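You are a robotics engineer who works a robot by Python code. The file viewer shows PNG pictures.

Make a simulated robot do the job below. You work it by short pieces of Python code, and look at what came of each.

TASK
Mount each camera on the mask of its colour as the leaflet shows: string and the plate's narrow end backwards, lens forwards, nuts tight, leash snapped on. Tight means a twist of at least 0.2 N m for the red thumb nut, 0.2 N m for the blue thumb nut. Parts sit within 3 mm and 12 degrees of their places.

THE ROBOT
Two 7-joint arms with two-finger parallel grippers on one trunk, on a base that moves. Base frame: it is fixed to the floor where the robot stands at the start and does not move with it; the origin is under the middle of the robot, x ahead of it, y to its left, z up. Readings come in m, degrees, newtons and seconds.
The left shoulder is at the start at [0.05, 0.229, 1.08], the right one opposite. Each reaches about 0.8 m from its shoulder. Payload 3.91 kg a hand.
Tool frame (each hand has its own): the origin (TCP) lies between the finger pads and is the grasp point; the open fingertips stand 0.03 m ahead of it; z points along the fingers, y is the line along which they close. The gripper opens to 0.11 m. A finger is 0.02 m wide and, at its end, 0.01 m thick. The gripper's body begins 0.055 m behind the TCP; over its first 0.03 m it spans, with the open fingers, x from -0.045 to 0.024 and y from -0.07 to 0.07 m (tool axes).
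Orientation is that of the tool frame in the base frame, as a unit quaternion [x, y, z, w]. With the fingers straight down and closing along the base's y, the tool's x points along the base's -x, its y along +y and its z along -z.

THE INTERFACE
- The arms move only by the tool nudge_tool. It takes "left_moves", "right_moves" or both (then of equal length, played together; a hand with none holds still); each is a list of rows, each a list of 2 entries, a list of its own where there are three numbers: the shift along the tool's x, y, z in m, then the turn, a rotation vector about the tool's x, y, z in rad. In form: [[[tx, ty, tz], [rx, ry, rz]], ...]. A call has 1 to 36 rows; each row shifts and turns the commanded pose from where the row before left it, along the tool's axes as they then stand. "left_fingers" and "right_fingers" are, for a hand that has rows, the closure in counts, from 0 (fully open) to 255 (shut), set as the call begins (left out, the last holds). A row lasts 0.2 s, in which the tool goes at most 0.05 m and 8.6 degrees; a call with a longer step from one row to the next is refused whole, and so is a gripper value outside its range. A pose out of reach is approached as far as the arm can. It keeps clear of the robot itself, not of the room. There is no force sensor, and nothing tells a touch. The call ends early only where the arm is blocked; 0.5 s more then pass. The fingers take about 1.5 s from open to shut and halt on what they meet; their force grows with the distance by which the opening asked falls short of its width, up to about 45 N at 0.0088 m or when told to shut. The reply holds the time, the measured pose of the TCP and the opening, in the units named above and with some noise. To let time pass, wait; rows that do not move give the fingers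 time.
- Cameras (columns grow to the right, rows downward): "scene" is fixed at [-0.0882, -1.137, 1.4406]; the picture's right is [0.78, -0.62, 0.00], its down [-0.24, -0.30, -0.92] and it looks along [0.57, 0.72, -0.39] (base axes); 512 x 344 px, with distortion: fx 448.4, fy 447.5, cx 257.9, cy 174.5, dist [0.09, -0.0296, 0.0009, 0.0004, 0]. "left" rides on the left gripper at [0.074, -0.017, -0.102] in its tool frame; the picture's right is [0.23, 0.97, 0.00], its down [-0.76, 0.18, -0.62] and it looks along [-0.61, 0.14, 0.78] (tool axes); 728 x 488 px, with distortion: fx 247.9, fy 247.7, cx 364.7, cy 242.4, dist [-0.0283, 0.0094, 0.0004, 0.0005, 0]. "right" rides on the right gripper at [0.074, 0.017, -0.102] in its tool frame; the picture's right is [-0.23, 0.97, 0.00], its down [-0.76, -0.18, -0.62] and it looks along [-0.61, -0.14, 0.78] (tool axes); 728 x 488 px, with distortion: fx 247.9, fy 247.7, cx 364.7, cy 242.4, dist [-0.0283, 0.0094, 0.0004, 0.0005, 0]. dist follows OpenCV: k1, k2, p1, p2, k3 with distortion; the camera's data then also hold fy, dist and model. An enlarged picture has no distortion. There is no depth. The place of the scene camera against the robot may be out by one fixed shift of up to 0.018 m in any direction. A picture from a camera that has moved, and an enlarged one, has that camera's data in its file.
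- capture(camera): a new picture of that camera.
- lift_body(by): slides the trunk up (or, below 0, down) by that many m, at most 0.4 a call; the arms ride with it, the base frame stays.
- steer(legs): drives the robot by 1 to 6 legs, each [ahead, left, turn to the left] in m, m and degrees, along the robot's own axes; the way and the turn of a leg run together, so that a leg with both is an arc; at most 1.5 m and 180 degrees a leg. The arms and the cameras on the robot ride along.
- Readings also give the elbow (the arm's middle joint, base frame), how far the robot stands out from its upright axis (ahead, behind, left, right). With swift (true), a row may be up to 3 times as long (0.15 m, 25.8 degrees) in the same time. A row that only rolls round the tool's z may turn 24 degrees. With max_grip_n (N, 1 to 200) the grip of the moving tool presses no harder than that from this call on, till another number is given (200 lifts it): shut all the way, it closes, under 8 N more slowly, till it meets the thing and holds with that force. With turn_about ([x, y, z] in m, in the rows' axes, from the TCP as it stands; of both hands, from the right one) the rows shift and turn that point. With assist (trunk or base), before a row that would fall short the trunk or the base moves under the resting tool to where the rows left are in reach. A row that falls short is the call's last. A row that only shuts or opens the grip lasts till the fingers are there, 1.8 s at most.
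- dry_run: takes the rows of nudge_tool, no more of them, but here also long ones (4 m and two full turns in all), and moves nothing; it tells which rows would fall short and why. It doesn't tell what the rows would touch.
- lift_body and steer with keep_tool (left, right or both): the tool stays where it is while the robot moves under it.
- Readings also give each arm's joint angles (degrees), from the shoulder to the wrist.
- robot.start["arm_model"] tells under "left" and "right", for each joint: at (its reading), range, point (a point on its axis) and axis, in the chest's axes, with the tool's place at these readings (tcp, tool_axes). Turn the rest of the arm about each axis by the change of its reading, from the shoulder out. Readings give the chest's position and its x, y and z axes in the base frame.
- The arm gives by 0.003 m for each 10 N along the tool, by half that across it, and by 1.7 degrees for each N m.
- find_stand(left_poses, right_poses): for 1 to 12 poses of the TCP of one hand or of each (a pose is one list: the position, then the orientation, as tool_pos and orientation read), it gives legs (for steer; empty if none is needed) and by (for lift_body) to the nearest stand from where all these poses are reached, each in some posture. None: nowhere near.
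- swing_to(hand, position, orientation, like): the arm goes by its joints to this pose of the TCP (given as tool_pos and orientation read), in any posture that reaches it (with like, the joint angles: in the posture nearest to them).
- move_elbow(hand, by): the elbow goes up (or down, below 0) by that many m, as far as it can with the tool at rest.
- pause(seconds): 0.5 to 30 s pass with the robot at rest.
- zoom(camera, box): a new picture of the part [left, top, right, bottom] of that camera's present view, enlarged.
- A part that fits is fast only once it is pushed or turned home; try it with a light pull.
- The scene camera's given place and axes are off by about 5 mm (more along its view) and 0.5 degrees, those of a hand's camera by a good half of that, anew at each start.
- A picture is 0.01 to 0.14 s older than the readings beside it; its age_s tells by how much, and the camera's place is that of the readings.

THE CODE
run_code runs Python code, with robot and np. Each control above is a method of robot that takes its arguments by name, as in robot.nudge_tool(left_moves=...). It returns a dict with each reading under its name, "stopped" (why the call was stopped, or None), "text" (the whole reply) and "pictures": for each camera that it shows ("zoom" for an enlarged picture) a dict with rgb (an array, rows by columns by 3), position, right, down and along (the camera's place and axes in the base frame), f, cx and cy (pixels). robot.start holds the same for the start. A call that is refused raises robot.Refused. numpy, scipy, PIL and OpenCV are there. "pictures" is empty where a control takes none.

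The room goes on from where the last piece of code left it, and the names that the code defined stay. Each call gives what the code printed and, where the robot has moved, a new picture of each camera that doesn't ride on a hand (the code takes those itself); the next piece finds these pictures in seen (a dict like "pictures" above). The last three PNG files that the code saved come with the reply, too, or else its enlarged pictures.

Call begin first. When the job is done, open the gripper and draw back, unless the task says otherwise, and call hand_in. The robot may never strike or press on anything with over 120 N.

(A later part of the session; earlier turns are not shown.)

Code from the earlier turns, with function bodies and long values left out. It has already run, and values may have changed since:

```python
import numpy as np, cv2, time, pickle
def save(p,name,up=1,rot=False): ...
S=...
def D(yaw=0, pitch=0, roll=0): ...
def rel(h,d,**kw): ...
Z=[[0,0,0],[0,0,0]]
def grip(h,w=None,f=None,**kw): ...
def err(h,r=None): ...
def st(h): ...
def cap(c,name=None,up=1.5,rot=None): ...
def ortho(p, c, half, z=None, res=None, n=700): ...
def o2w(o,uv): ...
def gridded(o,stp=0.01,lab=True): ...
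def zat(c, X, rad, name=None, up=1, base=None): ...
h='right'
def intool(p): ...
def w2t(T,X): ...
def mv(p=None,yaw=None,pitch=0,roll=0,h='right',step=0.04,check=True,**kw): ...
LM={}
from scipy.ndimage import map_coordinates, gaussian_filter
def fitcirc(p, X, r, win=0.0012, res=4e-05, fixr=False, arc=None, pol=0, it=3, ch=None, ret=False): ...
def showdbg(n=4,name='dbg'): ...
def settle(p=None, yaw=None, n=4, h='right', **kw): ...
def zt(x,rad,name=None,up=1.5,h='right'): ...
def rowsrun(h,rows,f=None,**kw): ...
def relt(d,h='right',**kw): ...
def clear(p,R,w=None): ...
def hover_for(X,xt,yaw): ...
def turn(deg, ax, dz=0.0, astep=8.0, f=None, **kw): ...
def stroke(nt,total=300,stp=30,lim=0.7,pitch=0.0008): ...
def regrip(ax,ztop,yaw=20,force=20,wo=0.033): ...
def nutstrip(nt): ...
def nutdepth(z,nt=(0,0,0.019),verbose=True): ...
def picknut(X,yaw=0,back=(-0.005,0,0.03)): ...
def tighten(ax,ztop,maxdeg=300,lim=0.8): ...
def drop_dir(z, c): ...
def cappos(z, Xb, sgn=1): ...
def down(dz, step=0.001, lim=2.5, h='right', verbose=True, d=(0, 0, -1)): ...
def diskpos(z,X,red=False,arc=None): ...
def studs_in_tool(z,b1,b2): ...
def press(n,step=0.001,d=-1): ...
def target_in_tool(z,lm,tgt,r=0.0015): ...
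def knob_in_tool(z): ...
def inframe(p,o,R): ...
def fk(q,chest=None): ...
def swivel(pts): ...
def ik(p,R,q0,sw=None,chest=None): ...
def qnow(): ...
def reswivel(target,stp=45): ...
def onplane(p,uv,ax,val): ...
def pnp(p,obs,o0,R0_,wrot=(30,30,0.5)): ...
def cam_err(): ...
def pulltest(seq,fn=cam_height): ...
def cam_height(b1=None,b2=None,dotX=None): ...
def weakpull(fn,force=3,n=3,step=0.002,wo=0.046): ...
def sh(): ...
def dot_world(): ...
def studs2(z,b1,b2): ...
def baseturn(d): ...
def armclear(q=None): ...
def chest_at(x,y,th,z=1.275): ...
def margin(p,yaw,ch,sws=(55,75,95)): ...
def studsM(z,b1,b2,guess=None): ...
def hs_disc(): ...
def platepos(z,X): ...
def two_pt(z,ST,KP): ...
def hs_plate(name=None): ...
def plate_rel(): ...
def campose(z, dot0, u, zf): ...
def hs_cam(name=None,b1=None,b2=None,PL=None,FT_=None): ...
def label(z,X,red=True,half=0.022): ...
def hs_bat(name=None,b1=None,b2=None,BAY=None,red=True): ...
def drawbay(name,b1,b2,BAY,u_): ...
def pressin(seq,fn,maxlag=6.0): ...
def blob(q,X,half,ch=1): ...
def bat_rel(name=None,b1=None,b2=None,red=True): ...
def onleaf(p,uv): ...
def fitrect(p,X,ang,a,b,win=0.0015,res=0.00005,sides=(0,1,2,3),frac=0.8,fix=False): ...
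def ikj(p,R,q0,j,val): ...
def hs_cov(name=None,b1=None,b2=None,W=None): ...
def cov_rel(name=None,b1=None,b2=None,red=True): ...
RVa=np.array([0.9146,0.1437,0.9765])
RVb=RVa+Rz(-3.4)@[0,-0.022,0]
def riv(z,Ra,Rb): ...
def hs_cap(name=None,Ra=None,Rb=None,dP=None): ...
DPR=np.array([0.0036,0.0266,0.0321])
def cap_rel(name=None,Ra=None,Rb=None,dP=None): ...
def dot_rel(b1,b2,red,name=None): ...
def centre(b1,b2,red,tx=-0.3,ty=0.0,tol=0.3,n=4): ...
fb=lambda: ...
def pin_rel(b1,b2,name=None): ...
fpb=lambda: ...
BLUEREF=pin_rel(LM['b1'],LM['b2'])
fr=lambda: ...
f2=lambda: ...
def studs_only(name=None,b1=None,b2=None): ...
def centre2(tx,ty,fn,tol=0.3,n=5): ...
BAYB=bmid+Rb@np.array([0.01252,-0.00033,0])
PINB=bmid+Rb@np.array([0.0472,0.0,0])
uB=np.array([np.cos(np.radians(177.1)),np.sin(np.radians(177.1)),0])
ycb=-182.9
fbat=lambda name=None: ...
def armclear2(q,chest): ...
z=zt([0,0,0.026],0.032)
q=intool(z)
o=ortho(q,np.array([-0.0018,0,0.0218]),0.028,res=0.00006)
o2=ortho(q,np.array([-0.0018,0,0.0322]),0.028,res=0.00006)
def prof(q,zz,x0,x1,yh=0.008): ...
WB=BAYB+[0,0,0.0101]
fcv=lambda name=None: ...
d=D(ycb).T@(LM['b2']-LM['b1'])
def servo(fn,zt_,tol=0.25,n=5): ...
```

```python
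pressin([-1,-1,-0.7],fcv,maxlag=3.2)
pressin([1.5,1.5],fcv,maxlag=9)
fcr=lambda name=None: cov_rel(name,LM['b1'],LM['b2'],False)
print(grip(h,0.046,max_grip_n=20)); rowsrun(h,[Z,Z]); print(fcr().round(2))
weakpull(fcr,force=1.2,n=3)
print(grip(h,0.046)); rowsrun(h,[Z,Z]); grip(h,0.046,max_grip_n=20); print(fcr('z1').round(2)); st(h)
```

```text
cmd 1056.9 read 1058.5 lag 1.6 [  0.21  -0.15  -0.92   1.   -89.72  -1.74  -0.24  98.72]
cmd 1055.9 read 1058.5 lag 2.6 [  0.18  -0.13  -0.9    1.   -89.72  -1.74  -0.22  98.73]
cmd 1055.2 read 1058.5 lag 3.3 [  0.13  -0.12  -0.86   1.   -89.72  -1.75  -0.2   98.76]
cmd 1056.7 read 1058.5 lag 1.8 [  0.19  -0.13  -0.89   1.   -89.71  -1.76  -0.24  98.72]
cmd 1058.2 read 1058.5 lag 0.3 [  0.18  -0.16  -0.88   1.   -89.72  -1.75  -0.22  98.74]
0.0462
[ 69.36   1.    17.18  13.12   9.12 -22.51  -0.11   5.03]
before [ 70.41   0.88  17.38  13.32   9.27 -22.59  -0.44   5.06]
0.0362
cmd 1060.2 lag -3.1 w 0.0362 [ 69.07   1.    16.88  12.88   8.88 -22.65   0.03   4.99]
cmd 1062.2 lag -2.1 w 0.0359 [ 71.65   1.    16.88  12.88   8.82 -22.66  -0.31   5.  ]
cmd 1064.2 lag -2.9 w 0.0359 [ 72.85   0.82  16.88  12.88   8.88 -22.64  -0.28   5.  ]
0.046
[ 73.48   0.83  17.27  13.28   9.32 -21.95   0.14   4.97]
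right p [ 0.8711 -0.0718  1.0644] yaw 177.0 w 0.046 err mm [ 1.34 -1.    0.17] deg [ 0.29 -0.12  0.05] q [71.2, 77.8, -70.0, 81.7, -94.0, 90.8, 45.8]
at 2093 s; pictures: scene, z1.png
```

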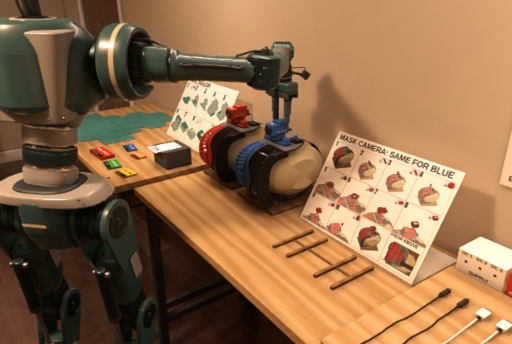

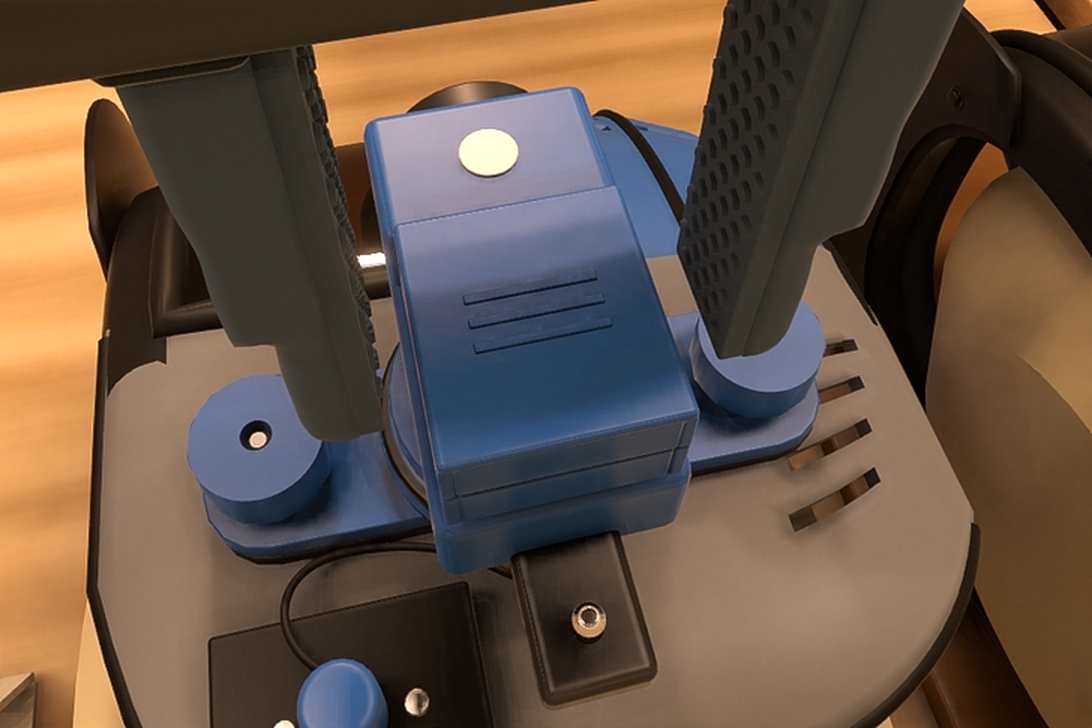

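```python
rel(h,[0,0,0.012]); S.free=True; S.n[h]=2
grip(h,0.04,max_grip_n=20)
print(fcr().round(2)); print(fb().round(2), BLUEREF); print(fpb().round(2))
mv([0.885,-0.095,1.085],ycb); settle(); st(h)
PKB=np.array([0.8996,-0.1118,0.977])
S.dbg=[]
z=zat('right',[0.893,-0.098,0.985],0.045,'z1',up=1.5)
b,t=cappos(z,PKB); showdbg(2)
o=ortho(z,np.array([0.893,-0.098,0.978]),0.04,res=0.00008); save(gridded(o,0.01),'o1.png')
```

```text
[ 87.29   1.    17.12  13.12   9.07 -22.51  -0.38   5.  ]
[-13.88   1.18  87.29   1.   -89.5  -22.52  -0.18   5.  ] [ 89.7375   1.      47.4991   0.0025   0.7833 -22.3826  -0.6459   1.    ]
[ 87.35   1.    47.39  -0.33   0.82 -22.52  -0.39   1.  ]
right p [ 0.8848 -0.0951  1.0841] yaw 177.0 w 0.0397 err mm [-0.39  0.22 -0.42] deg [-0.1   0.    0.02] q [73.0, 78.2, -68.2, 77.1, -94.6, 94.3, 40.6]
cap bottom [ 899.75 -112.1   977.  ] q 1.00 top [ 899.99 -112.1   989.9 ] q 1.00
at 2098 s; pictures: scene, z1.png, dbg.png, o1.png
```

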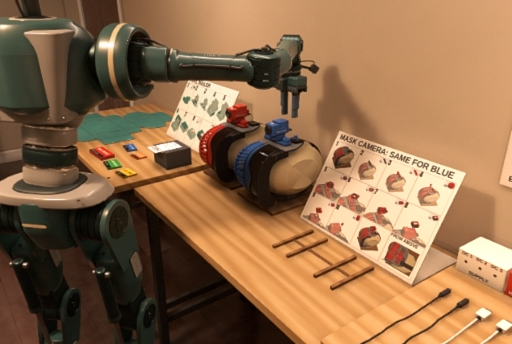

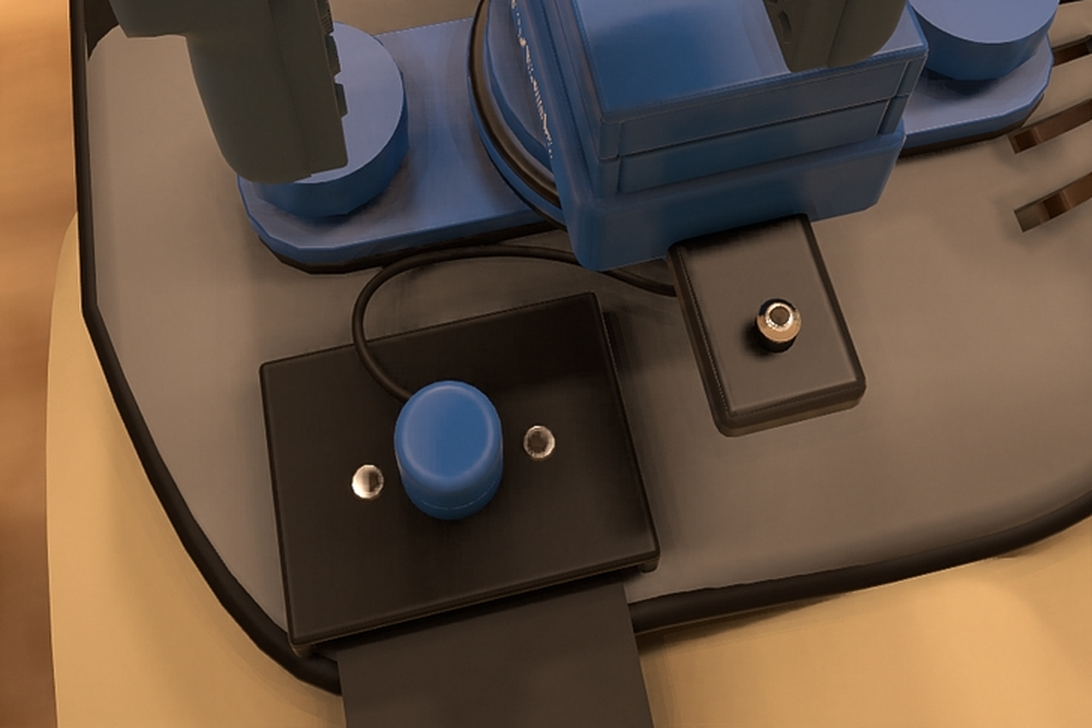

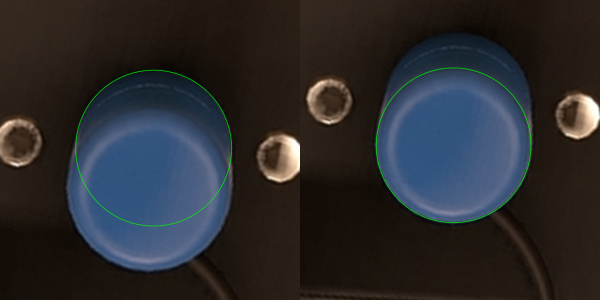

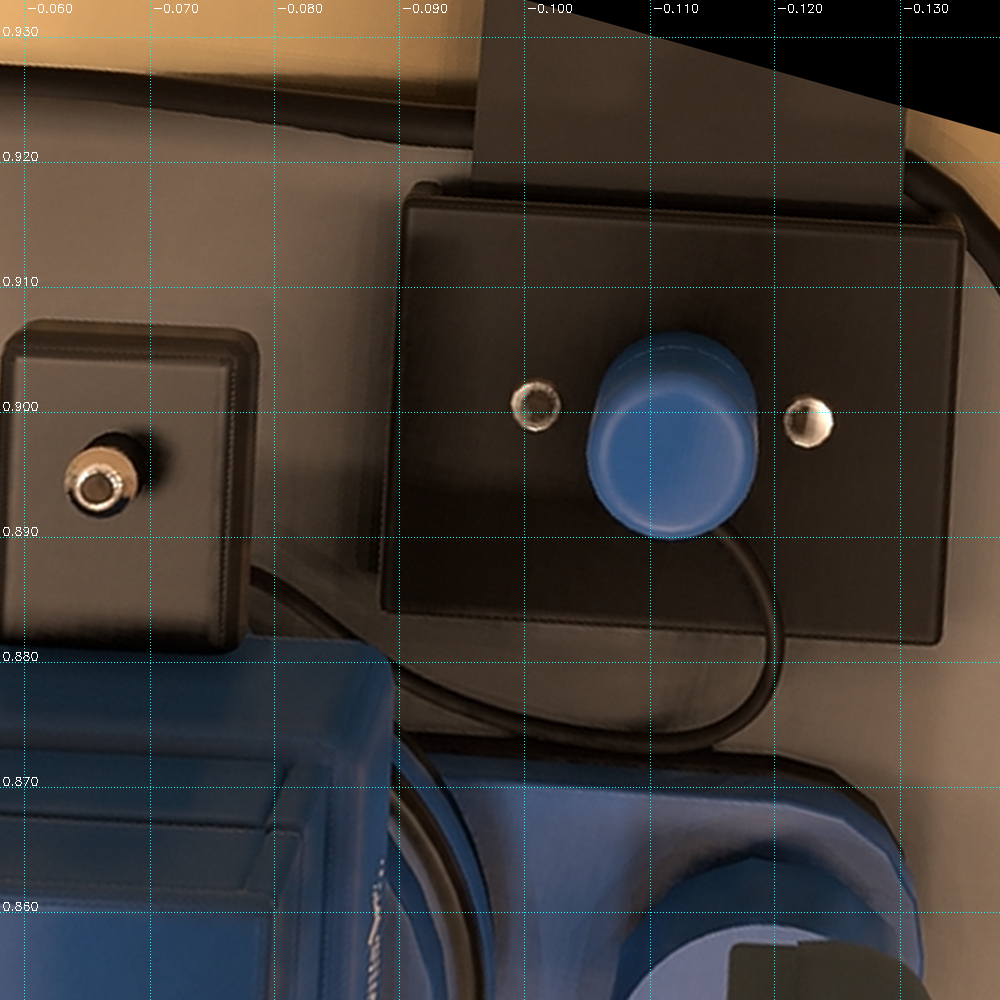

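```python
PKB=(b+np.r_[t[:2],b[2]])/2; print(PKB)
grip(h,0.021,max_grip_n=20)
yp=-272.9
P=hover_for(PKB,[-0.0023,0,0],yp); print(P)
mv(np.r_[P[:2],1.09],ycb); mv(np.r_[P[:2],1.09],yp); st(h)
for zz in (1.05,1.03,1.0127): print(zz,clear(np.r_[P[:2],zz],D(yp),0.021))
mv(np.r_[P[:2],1.04],yp,step=0.015); settle(); st(h); print(armclear())
S.dbg=[]
z=zt([0,0,0.05],0.04,'z1'); q=intool(z); X=w2t(z['T'],PKB); print(X)
bb,tt=cappos(q,X,-1); showdbg(2)
cap('right','r');
```

```text
[ 0.8999 -0.1121  0.977 ]
[ 0.8998 -0.1144  0.977 ]
right p [ 0.9006 -0.1155  1.0901] yaw 86.9 w 0.0211 err mm [ 0.74 -0.97  0.09] deg [-0.07 -0.07 -0.16] q [70.4, 77.4, -64.1, 71.8, -96.1, 95.0, 125.8]
1.05 (np.float64(0.05807201500112025), 'wall')
1.03 (np.float64(0.04499999999999993), 'bluecam')
1.0127 (np.float64(0.027699999999999836), 'bluecam')
right p [ 0.9001 -0.1141  1.0406] yaw 87.1 w 0.0211 err mm [0.19 0.3  0.62] deg [-0.08 -0.08  0.08] q [64.6, 76.8, -65.9, 70.9, -95.1, 87.4, 125.6]
0.141
[-0.002   0.0003  0.0634]
cap bottom [-1.6   0.94 63.41] q 0.93 top [-1.32  0.96 50.51] q 0.84
at 2106 s; pictures: scene, z1.png, dbg.png, r.png
```

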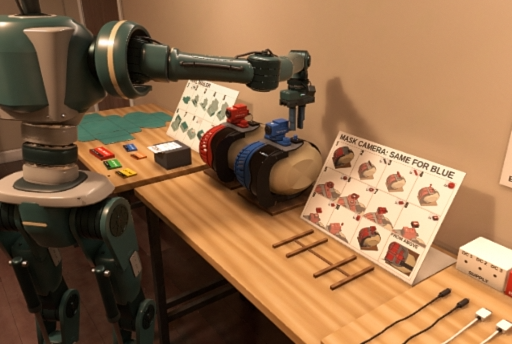

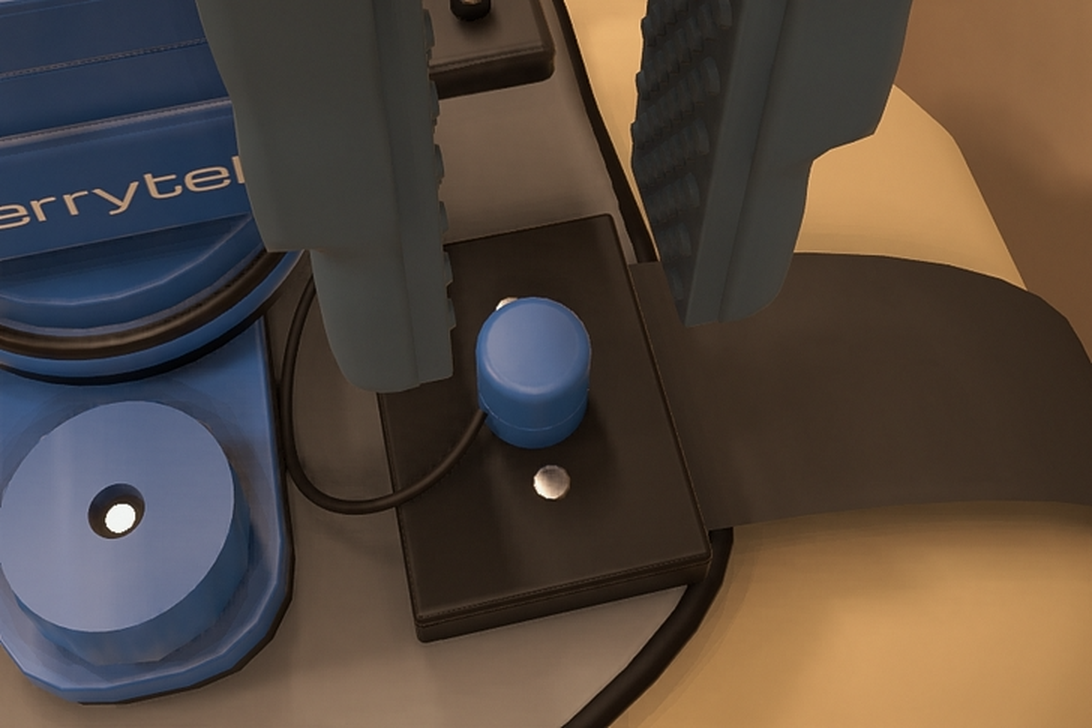

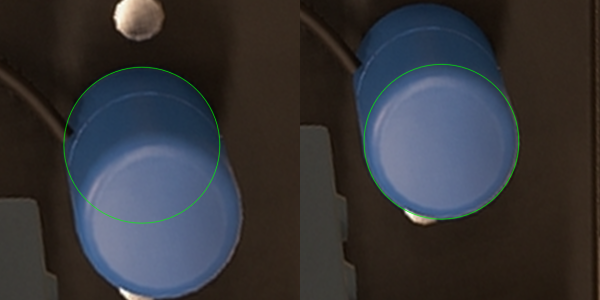

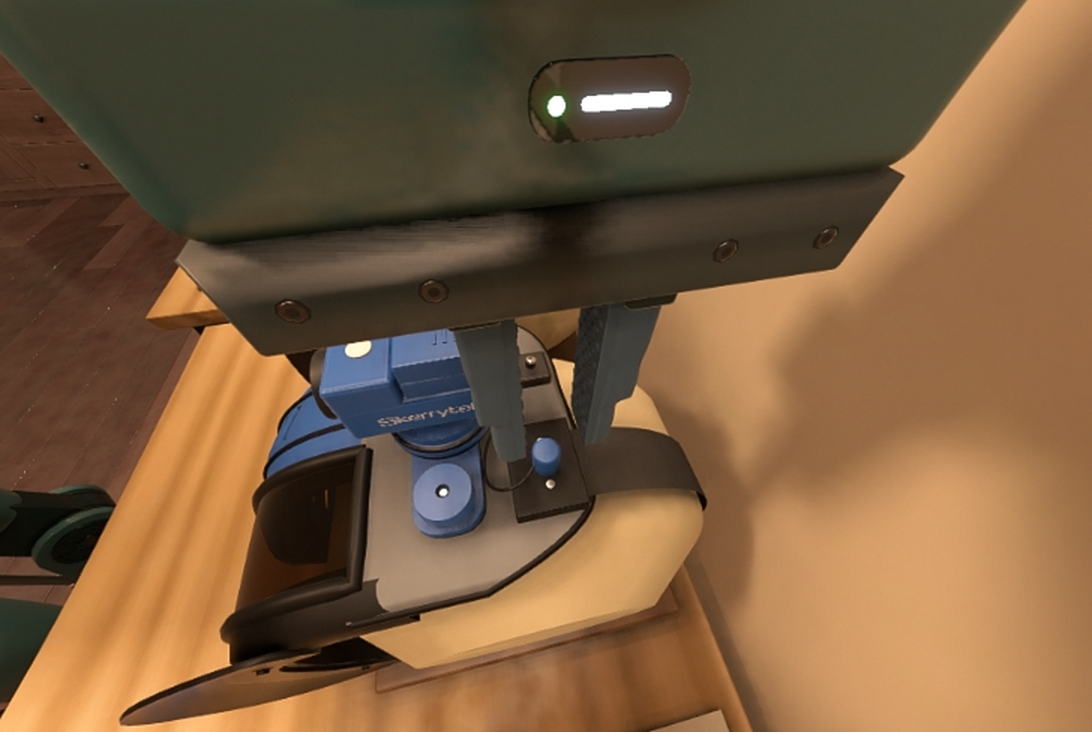

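```python
def fcp(name=None):
    z=zt([0,0,0.04],0.03,name); q=intool(z); X=w2t(z['T'],PKB); X[:2]=fcp.xy
    v=q['position']-X; a0=np.degrees(np.arctan2(v[1],v[0]))
    b=fitcirc(q,X,0.0065,win=0.002,fixr=True,arc=(a0-60,a0+40))
    t=fitcirc(q,X-[0,0,0.0129],0.0064,win=0.002,fixr=True,arc=(a0+115,a0+245))
    return np.array([*(b[0]*1000),b[2],*(t[0][:2]*1000),t[2]])
fcp.xy=np.array([-0.002,0.0])
relt([0.0008,0.0009,0.012]); print(fcp().round(2))
for i in range(3):
    e=fcp(); print(e.round(2))
    if abs(e[1])<0.35 and abs(e[0]+2.3)<0.8: break
    relt([(e[0]+2.3)/1000*0.7,e[1]/1000*0.7,0])
S.free=False
for d in (0.004,0.004,0.003,0.002):
    rel(h,[0,0,-d]); print('cmd %.1f'%(S.cmd[h][0][2]*1000),err(h)[0].round(1),fcp().round(2))
S.dbg=[]; print(fcp('z1').round(2)); showdbg(2); st(h)
```

```text
[-2.6   0.18 51.08  1.   -2.27  0.24  1.  ]
[-2.6   0.18 51.08  1.   -2.27  0.24  1.  ]
cmd 1024.0 [0.2 1.9 0.7] [-2.8  -0.06 47.46  1.   -2.53 -0.03  1.  ]
cmd 1020.0 [-0.5  0.7 -1.3] [-2.39  0.05 42.65  1.   -2.03  0.11  1.  ]
cmd 1017.0 [ 0.2  0.5 -0.1] [-2.78 -0.17 40.58  1.   -2.55 -0.14  1.  ]
cmd 1015.0 [-0.8  0.   0.5] [-2.67 -0.19 38.4   1.   -2.41 -0.16  1.  ]
[-2.67 -0.2  38.4   1.   -2.41 -0.16  1.  ]
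right p [ 0.8983 -0.1151  1.0155] yaw 87.1 w 0.0211 err mm [-0.76  0.04  0.49] deg [-0.08 -0.05  0.07] q [61.7, 76.3, -66.8, 70.3, -94.6, 83.6, 125.4]
at 2109 s; pictures: scene, z1.png, dbg.png
```

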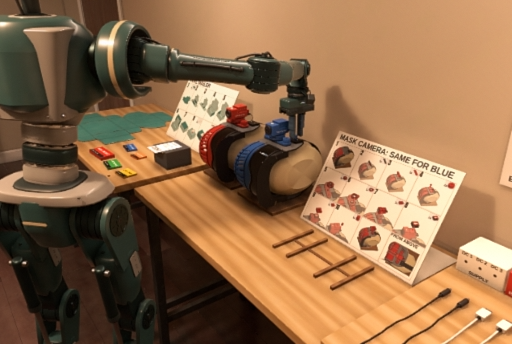

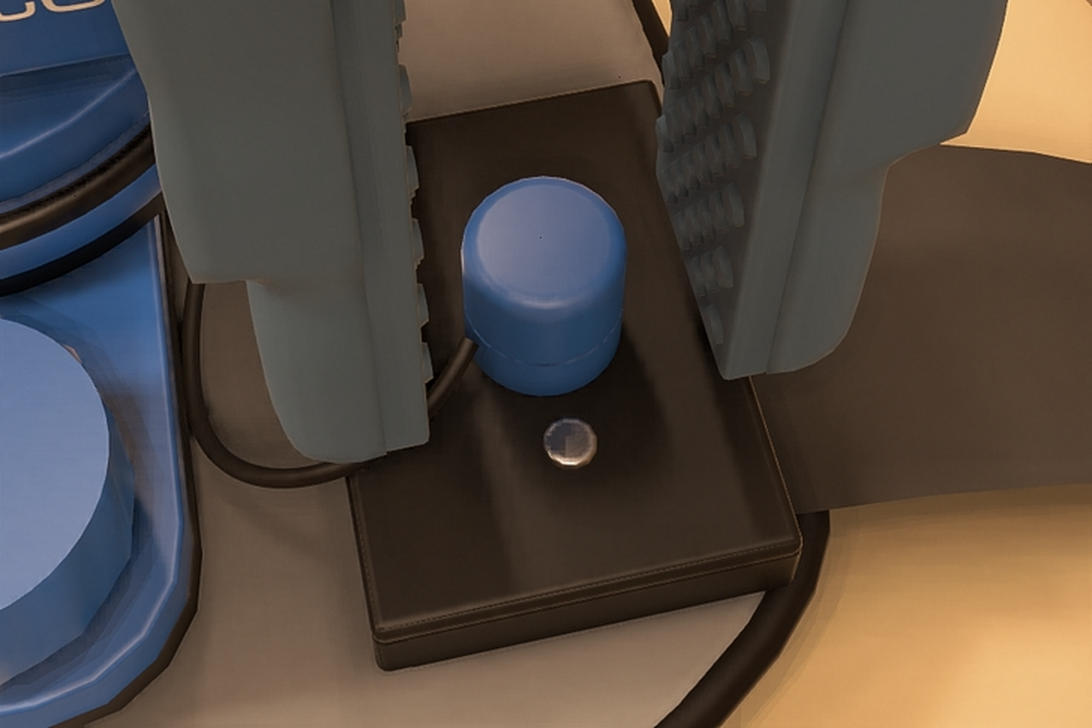

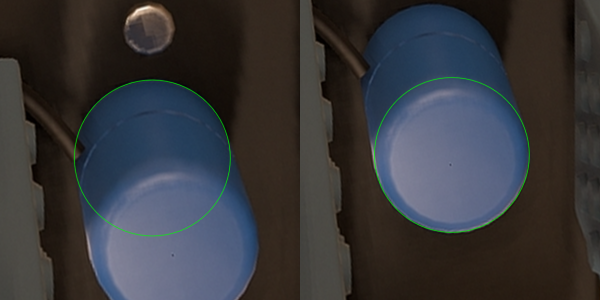

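```python
rel(h,[0,0,-0.002]); e=fcp(); print(err(h)[0].round(1),e.round(2))
print(grip(h,0.0,max_grip_n=25)); rowsrun(h,[Z,Z]); e=fcp(); print(err(h)[0].round(1),e.round(2))
zg=e[2]/1000
for d in (0.002,0.003,0.005): rel(h,[0,0,d]); print(err(h)[0].round(1),S.last['right_width'])
S.dbg=[]
z=zt([0,0,0.035],0.03,'z1'); q=intool(z); bb,tt=cappos(q,np.array([-0.0025,0,zg]),-1); showdbg(2); st(h)
```

```text
[ 0.5  0.7 -0.2] [-2.53 -0.21 36.11  1.   -2.24 -0.16  1.  ]
0.0113
[ 0.5  0.7 -0.3] [-2.53  0.15 36.01  0.91 -2.27  0.26  0.64]
[-0.2  1.3 -0. ] 0.0113
[-0.7  0.4 -0.1] 0.0113
[-0.5  0.5 -0.4] 0.0113
cap bottom [-2.52  0.15 36.01] q 0.76 top [-2.29  0.32 23.11] q 0.64
right p [ 0.8986 -0.1146  1.0226] yaw 87.1 w 0.0113 err mm [-0.46  0.54 -0.41] deg [-0.08 -0.05  0.07] q [62.3, 76.6, -66.3, 70.7, -94.8, 84.8, 125.5]
at 2113 s; pictures: scene, z1.png, dbg.png
```

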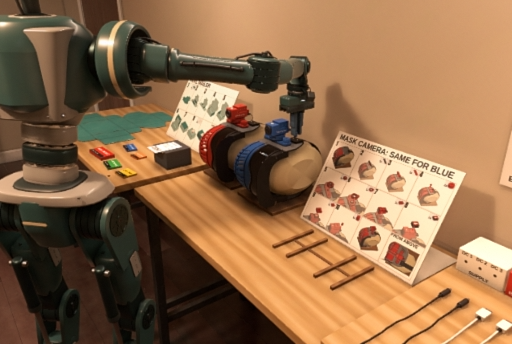

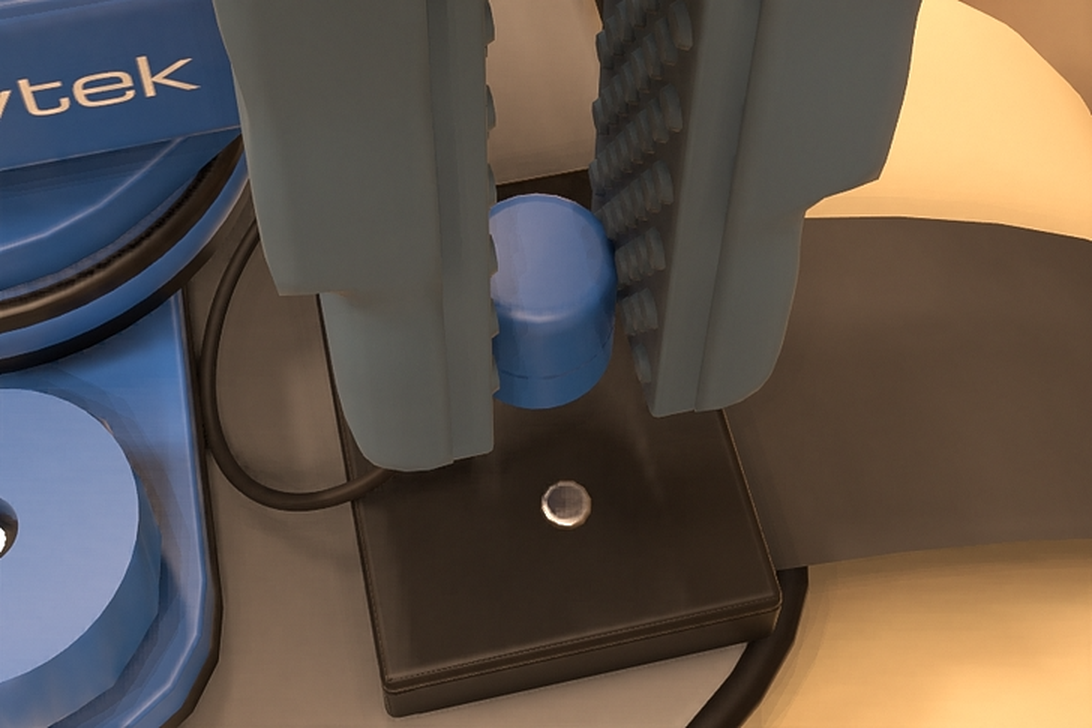

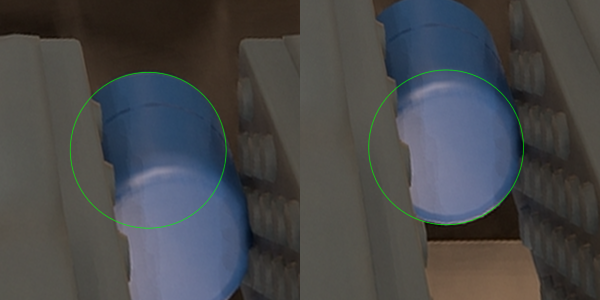

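```python
CPT=np.array([-0.0024,0.0001,0.036])
S.free=True; S.n[h]=2
Xc=np.array([0.904,-0.113,0.997])
mv(hover_for(Xc,CPT,yp),yp,step=0.005); st(h)
for yy in (-255,-237,-219,-201,ycb):
    mv(hover_for(Xc,CPT,yy),yy,step=0.005); print(yy,err(h)[0].round(1),err(h)[1].round(2),S.last['right_width'])
S.dbg=[]
z=zt([0,-0.01,0.04],0.05,'z1'); q=intool(z)
z=zt([0,0,0.035],0.03); q=intool(z); bb,tt=cappos(q,CPT,-1); showdbg(2); st(h)
print(RVa,RVb,DPR,LM['rv1'],LM['rv2'],PINB)
```

```text
right p [ 0.903  -0.1149  1.0333] yaw 87.1 w 0.0113 err mm [-0.65  0.33  0.2 ] deg [-0.06 -0.05 -0.01] q [63.7, 76.1, -65.7, 69.6, -95.3, 86.5, 124.8]
-255 [ 0.4  0.2 -0.3] [ 0.14 -0.1  -0.16] 0.0113
-237 [ 0.2 -0.1 -0.4] [ 0.1  -0.05  0.03] 0.0113
-219 [-0.3  0.3  0.2] [-0.    0.   -0.21] 0.0113
-201 [-0.5 -0.1 -0.1] [-0.08  0.11  0.11] 0.0113
-182.9 [-0.2 -1.1 -0.3] [ 0.    0.1  -0.17] 0.0113
cap bottom [-2.54  0.15 36.  ] q 0.80 top [-1.75 -0.06 23.1 ] q 0.48
right p [ 0.9062 -0.1143  1.0326] yaw 176.9 w 0.0113 err mm [-0.17 -1.1  -0.34] deg [ 0.    0.1  -0.17] q [63.4, 75.1, -64.6, 68.2, -95.9, 87.2, 34.5]
[0.9146 0.1437 0.9765] [0.9133 0.1217 0.9765] [0.0036 0.0266 0.0321] [ 0.9002 -0.1009  0.9769] [ 0.899  -0.1227  0.9769] [ 0.9029 -0.0733  1.0085]
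at 2118 s; pictures: scene, z1.png, dbg.png
```

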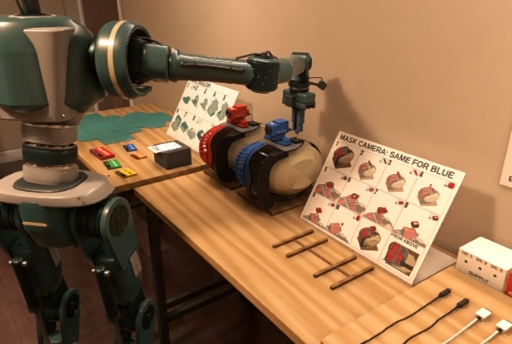

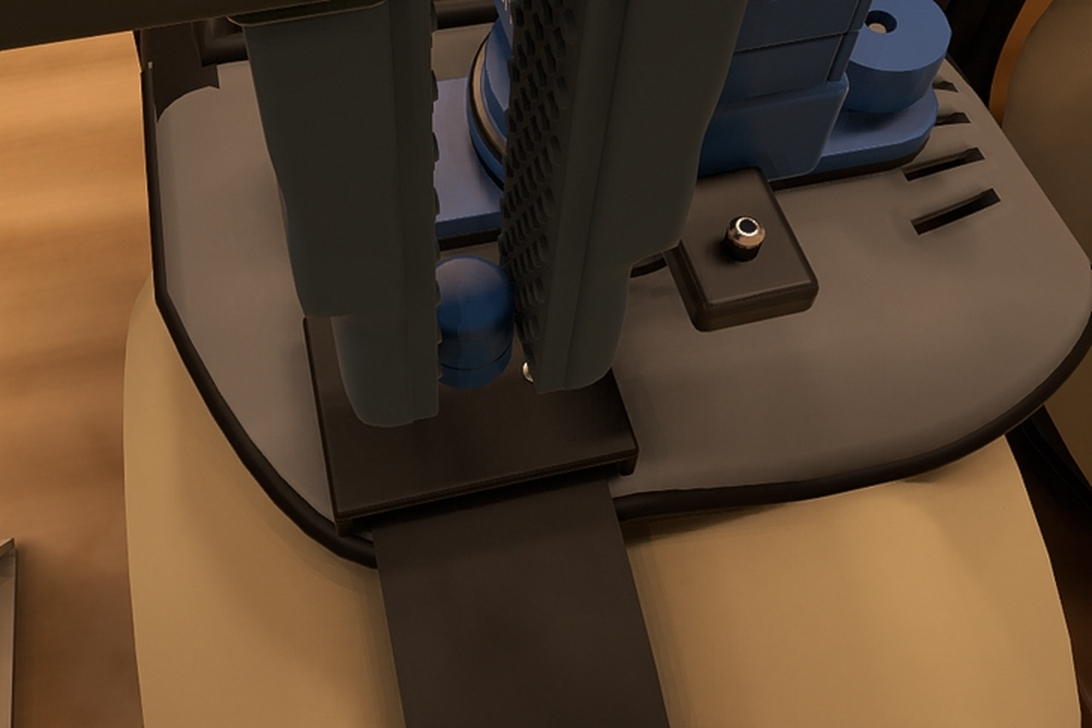

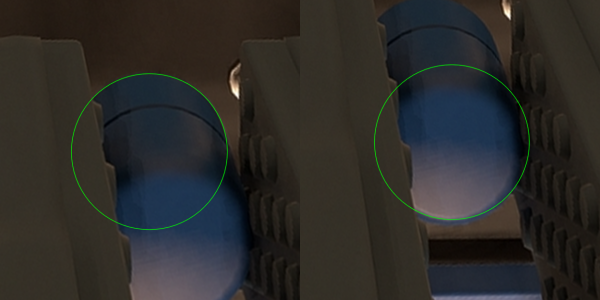

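```python
CPT=np.array([-0.0025,0.0001,0.036])
mv(hover_for([0.905,-0.105,1.018],CPT,ycb),ycb,step=0.005); print(err(h)[0].round(1))
mv(hover_for([0.9035,-0.085,1.022],CPT,ycb),ycb,step=0.005); print(err(h)[0].round(1))
mv(hover_for([0.9029,-0.0733,1.023],CPT,ycb),ycb,step=0.005); settle(); st(h)
Ra,Rb=LM['rv1'],LM['rv2']; DPB=PINB-Ra; print(DPB)
fhc=lambda name=None: hs_cap(name,Ra,Rb,DPB)
S.dbg=[]
print(fhc('z1').round(2)); q=intool(S.z)
a=fitcirc(q,S.tg+[0,0,0.0008],0.0025,win=0.0018,fixr=True); a=fitcirc(q,a[0],0.0025,win=0.0005); print('pin direct',(a[0]*1000).round(2),a[1:], 'pred',(S.tg*1000).round(2))
showdbg(5)
o=ortho(q,S.tg,0.012,res=0.00003); save(gridded(o,0.002),'o1.png')
```

```text
[-0.3  0.5  0.3]
[-0.2 -0.1  0.1]
right p [ 0.9056 -0.0734  1.0585] yaw 176.9 w 0.0113 err mm [ 0.15 -0.06 -0.44] deg [ 0.1  -0.   -0.08] q [72.3, 72.0, -69.6, 69.9, -96.2, 91.5, 39.6]
[0.0026 0.0276 0.0316]
[ 0.3   0.15 15.29  1.    0.6  -2.22  0.23]
pin direct [ 0.42  2.34 52.09] (np.float64(0.0026734199226100246), np.float64(0.775)) pred [-2.2   0.25 51.29]
at 2125 s; pictures: scene, z1.png, dbg.png, o1.png
```

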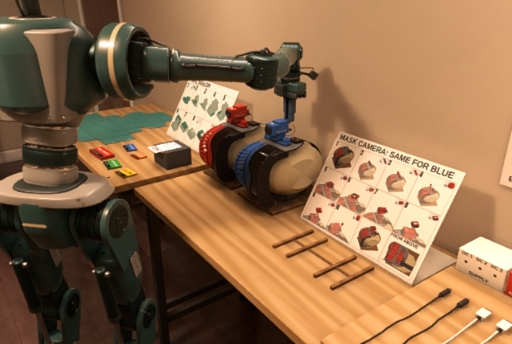

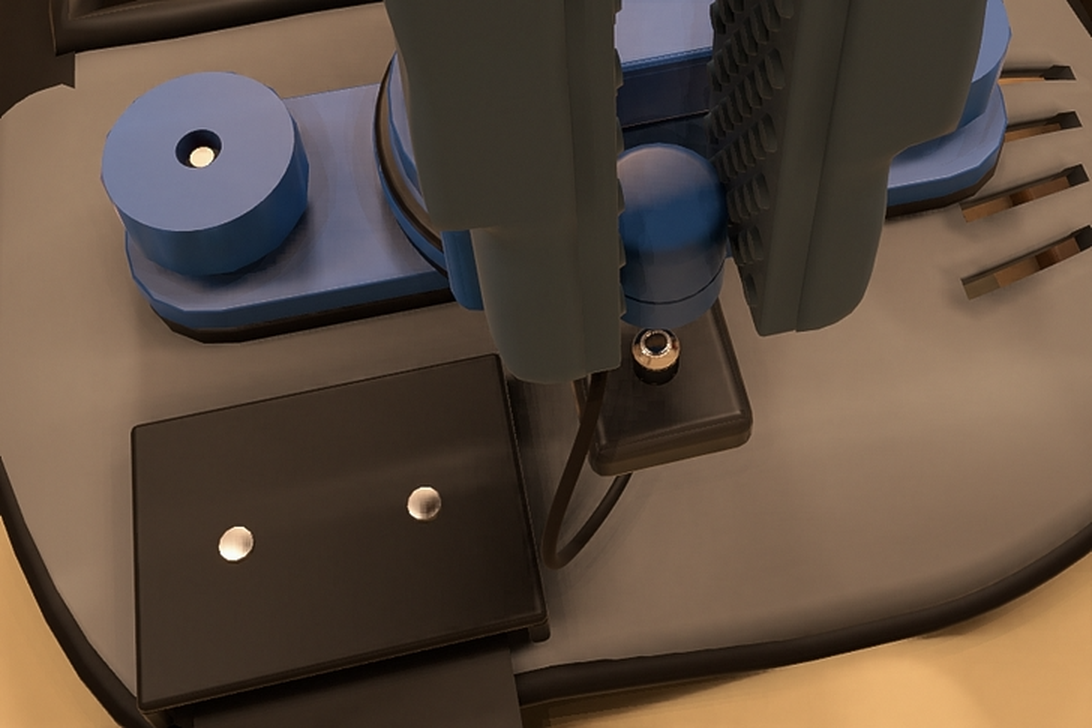

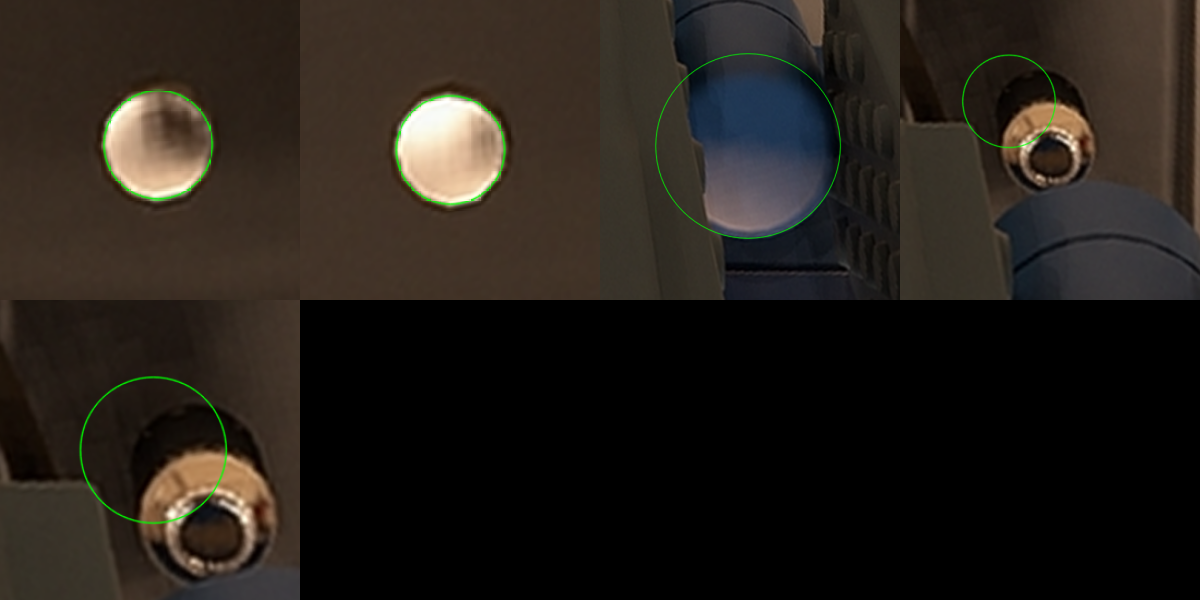

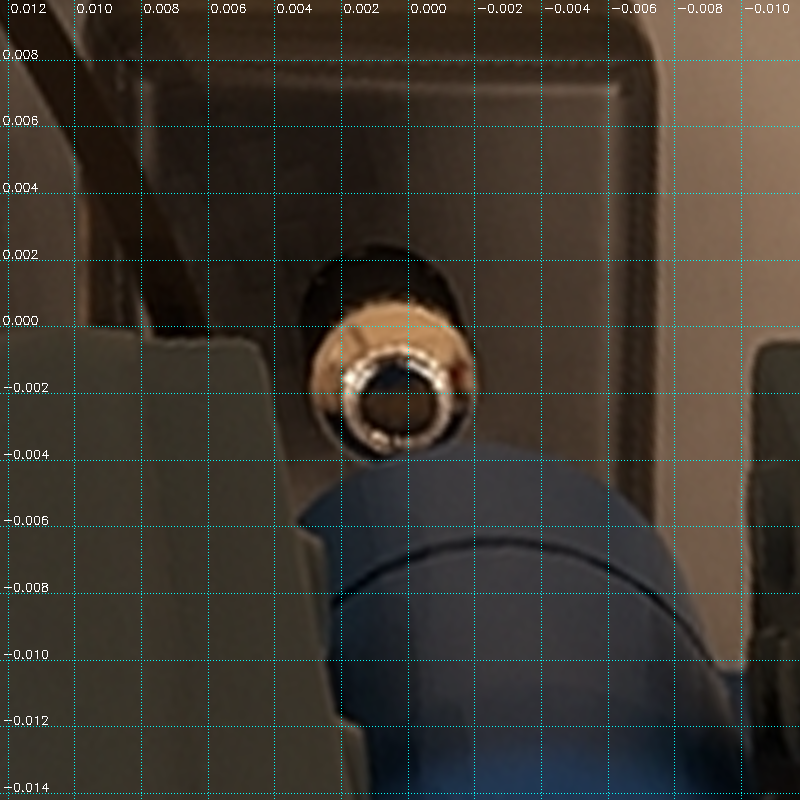

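```python
e=servo(fhc,7,tol=0.3,n=3)
e=servo(fhc,2.5,tol=0.3,n=4)
S.free=False
pressin([-1,-1,-1,-1,-1,-0.8],fhc,maxlag=2.0)
print(fhc('z1').round(2)); st(h)
```

```text
[ 0.3   0.15 15.31  1.    0.62 -2.23  0.25]
[ 0.37 -0.34  6.89  1.    0.3  -1.67 -0.17]
[-0.19  0.18  7.06  1.    0.3  -1.7  -0.16]
[-0.34  0.22  7.19  1.    0.44 -1.71 -0.16]
[ 0.09 -0.45  2.38  1.    0.17 -2.06  0.19]
[-0.37  0.36  2.17  1.    0.12 -2.12  0.24]
[ 0.14 -0.45  2.48  1.    0.74 -2.16  0.29]
cmd 1045.2 read 1045.2 lag -0.0 [ 0.26  0.85  1.19  1.    0.47 -2.11  0.22]
cmd 1044.2 read 1044.7 lag 0.5 [ 0.17  0.03  0.15  1.    0.02 -2.19  0.28]
cmd 1043.2 read 1043.4 lag 0.2 [ 0.21  0.01 -1.03  1.    0.08 -2.2   0.31]
cmd 1042.2 read 1041.3 lag -0.9 [ 0.27 -0.03 -2.19  1.    0.76 -2.17  0.31]
cmd 1041.2 read 1041.3 lag 0.1 [ 0.29 -0.03 -2.34  0.98  0.66 -2.1   0.24]
cmd 1040.4 read 1041.4 lag 1.0 [ 0.28 -0.02 -3.24  1.    0.   -2.2   0.38]
[ 0.28 -0.02 -3.24  1.    0.01 -2.2   0.38]
right p [ 0.9047 -0.0734  1.0414] yaw 176.9 w 0.0113 err mm [-0.75 -0.59  0.98] deg [ 0.05 -0.   -0.04] q [70.1, 71.7, -70.1, 69.4, -96.0, 88.9, 39.4]
at 2131 s; pictures: scene, z1.png
```

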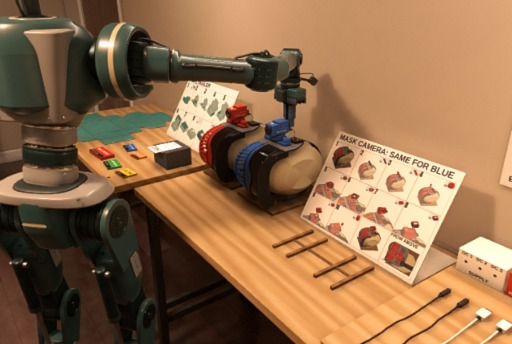

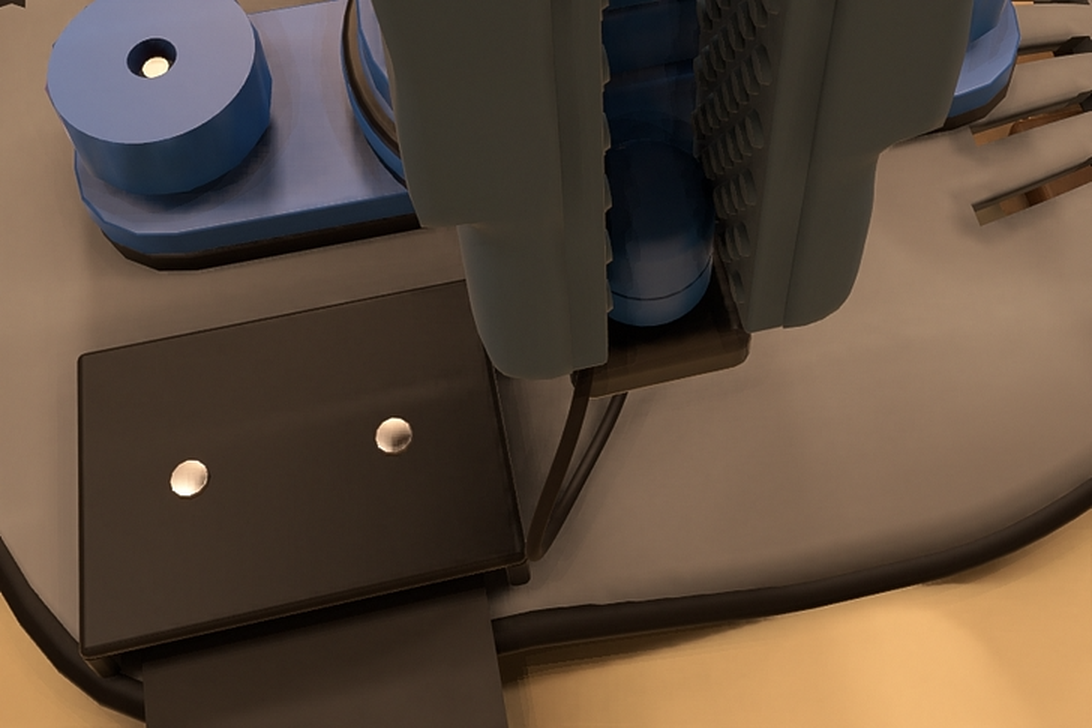

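```python
def fhc2(): 
    a=np.mean([fhc() for i in range(2)],0); return a
pressin([-0.5,-0.5,-0.5,-0.5],fhc2,maxlag=2.6)
```

```text
cmd 1039.9 read 1040.2 lag 0.3 [ 0.29 -0.05 -4.36  1.    0.01 -2.11  0.21]
cmd 1039.4 read 1040.2 lag 0.8 [ 0.29 -0.04 -4.36  1.    0.01 -2.14  0.23]
cmd 1038.9 read 1040.0 lag 1.1 [ 0.24  0.01 -4.52  1.    0.02 -2.04  0.12]
cmd 1038.4 read 1040.0 lag 1.6 [ 0.28 -0.01 -4.6   1.   -0.05 -2.18  0.27]
at 2133 s; pictures: scene, 5825_zoom.png, 5828_zoom.png, 5830_zoom.png
```

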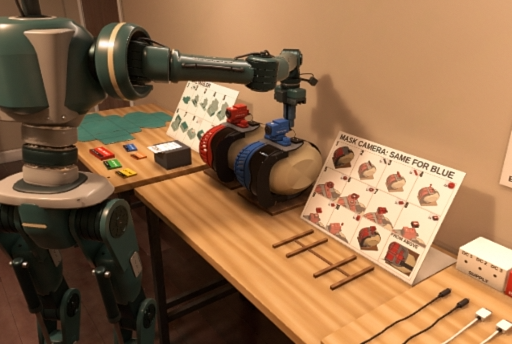

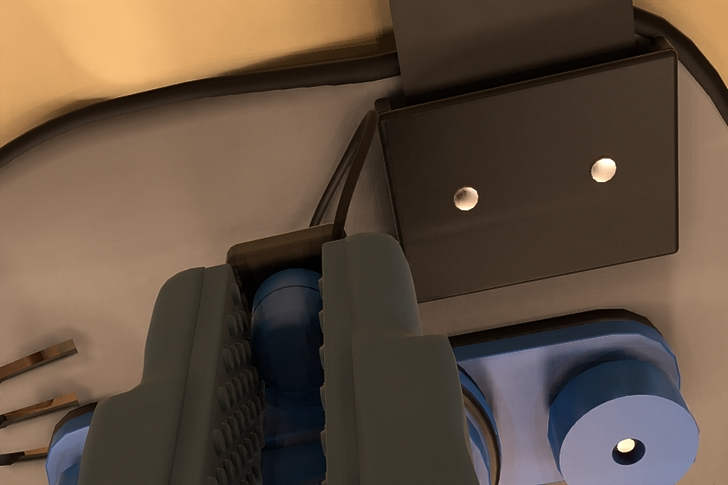

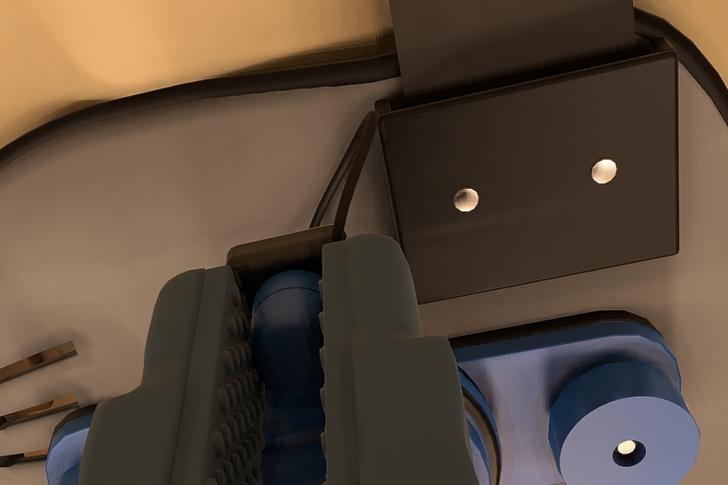

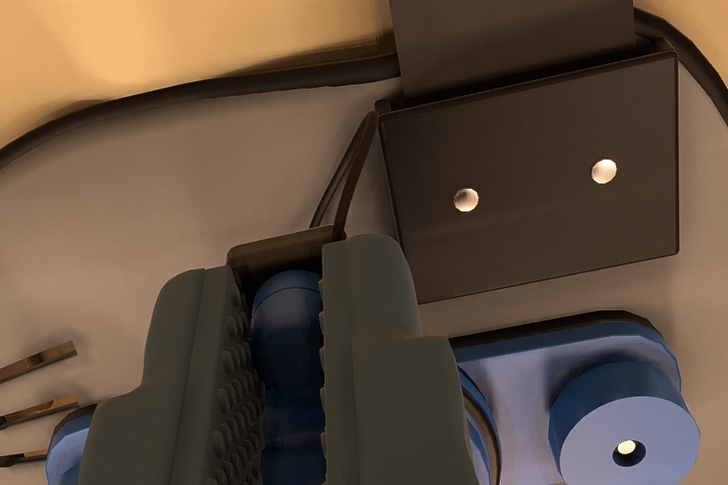

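```python
e0=fhc2()
for i in range(2):
    rel(h,[0,0,-0.0005]); e=fhc2(); print('cmd %.1f lag %.1f'%(S.cmd[h][0][2]*1000,err(h)[0][2]),e.round(2))
    if e[2]-e0[2]>0.12: break
    e0=e
fhc('z1');
```

```text
cmd 1037.9 lag 2.1 [ 0.18  0.04 -4.56  1.   -0.02 -2.13  0.21]
cmd 1037.4 lag 2.8 [-0.19  0.   -4.33  1.    0.45 -2.09  0.22]
at 2133 s; pictures: scene, z1.png
```

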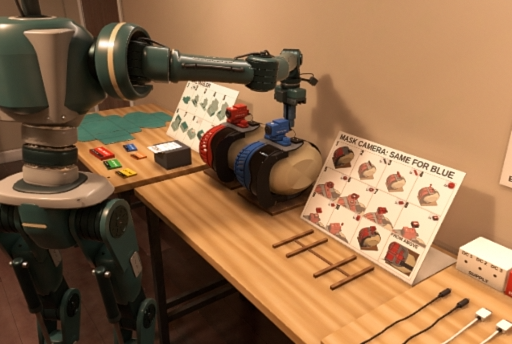

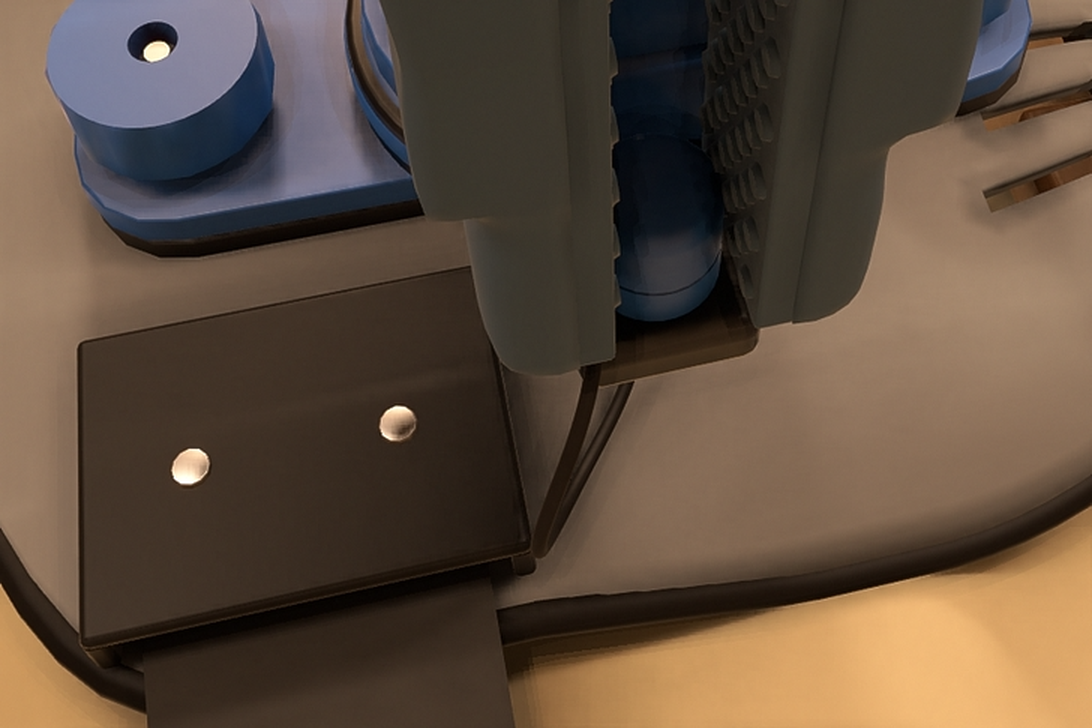

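```python
pressin([1.3,1.3],fhc2,maxlag=9)
fcl=lambda name=None: cap_rel(name,Ra,Rb,DPB)
print(grip(h,0.02,max_grip_n=20)); rowsrun(h,[Z,Z]); print(fcl('z0').round(2),err(h)[0].round(1))
weakpull(fcl,force=1.0,n=2,step=0.0015)
print(grip(h,0.02)); rowsrun(h,[Z,Z]); grip(h,0.02,max_grip_n=20); print(fcl('z1').round(2)); st(h)
```

```text
cmd 1038.7 read 1040.3 lag 1.6 [-0.14  0.05 -4.33  1.    0.33 -2.15  0.22]
cmd 1040.0 read 1040.3 lag 0.3 [-0.19 -0.01 -4.1   1.    0.28 -2.08  0.24]
0.0205
[63.34  1.    0.03  0.05  1.  ] [-1.1  0.9  0.5]
before [63.35  1.    0.03  0.03  1.  ]
0.012
cmd 1041.5 lag -0.7 w 0.0120 [63.68  1.   -0.27  0.02  0.93]
cmd 1043.0 lag 0.3 w 0.0119 [65.36  1.   -0.32  0.03  0.92]
0.0181
[66.34  1.   -0.06  0.01  1.  ]
right p [ 0.9062 -0.0732  1.0427] yaw 177.3 w 0.0201 err mm [ 0.75 -0.39 -0.32] deg [-0.06  0.12  0.3 ] q [70.3, 71.7, -69.9, 69.3, -96.1, 89.2, 38.9]
at 2141 s; pictures: scene, z0.png, z1.png
```

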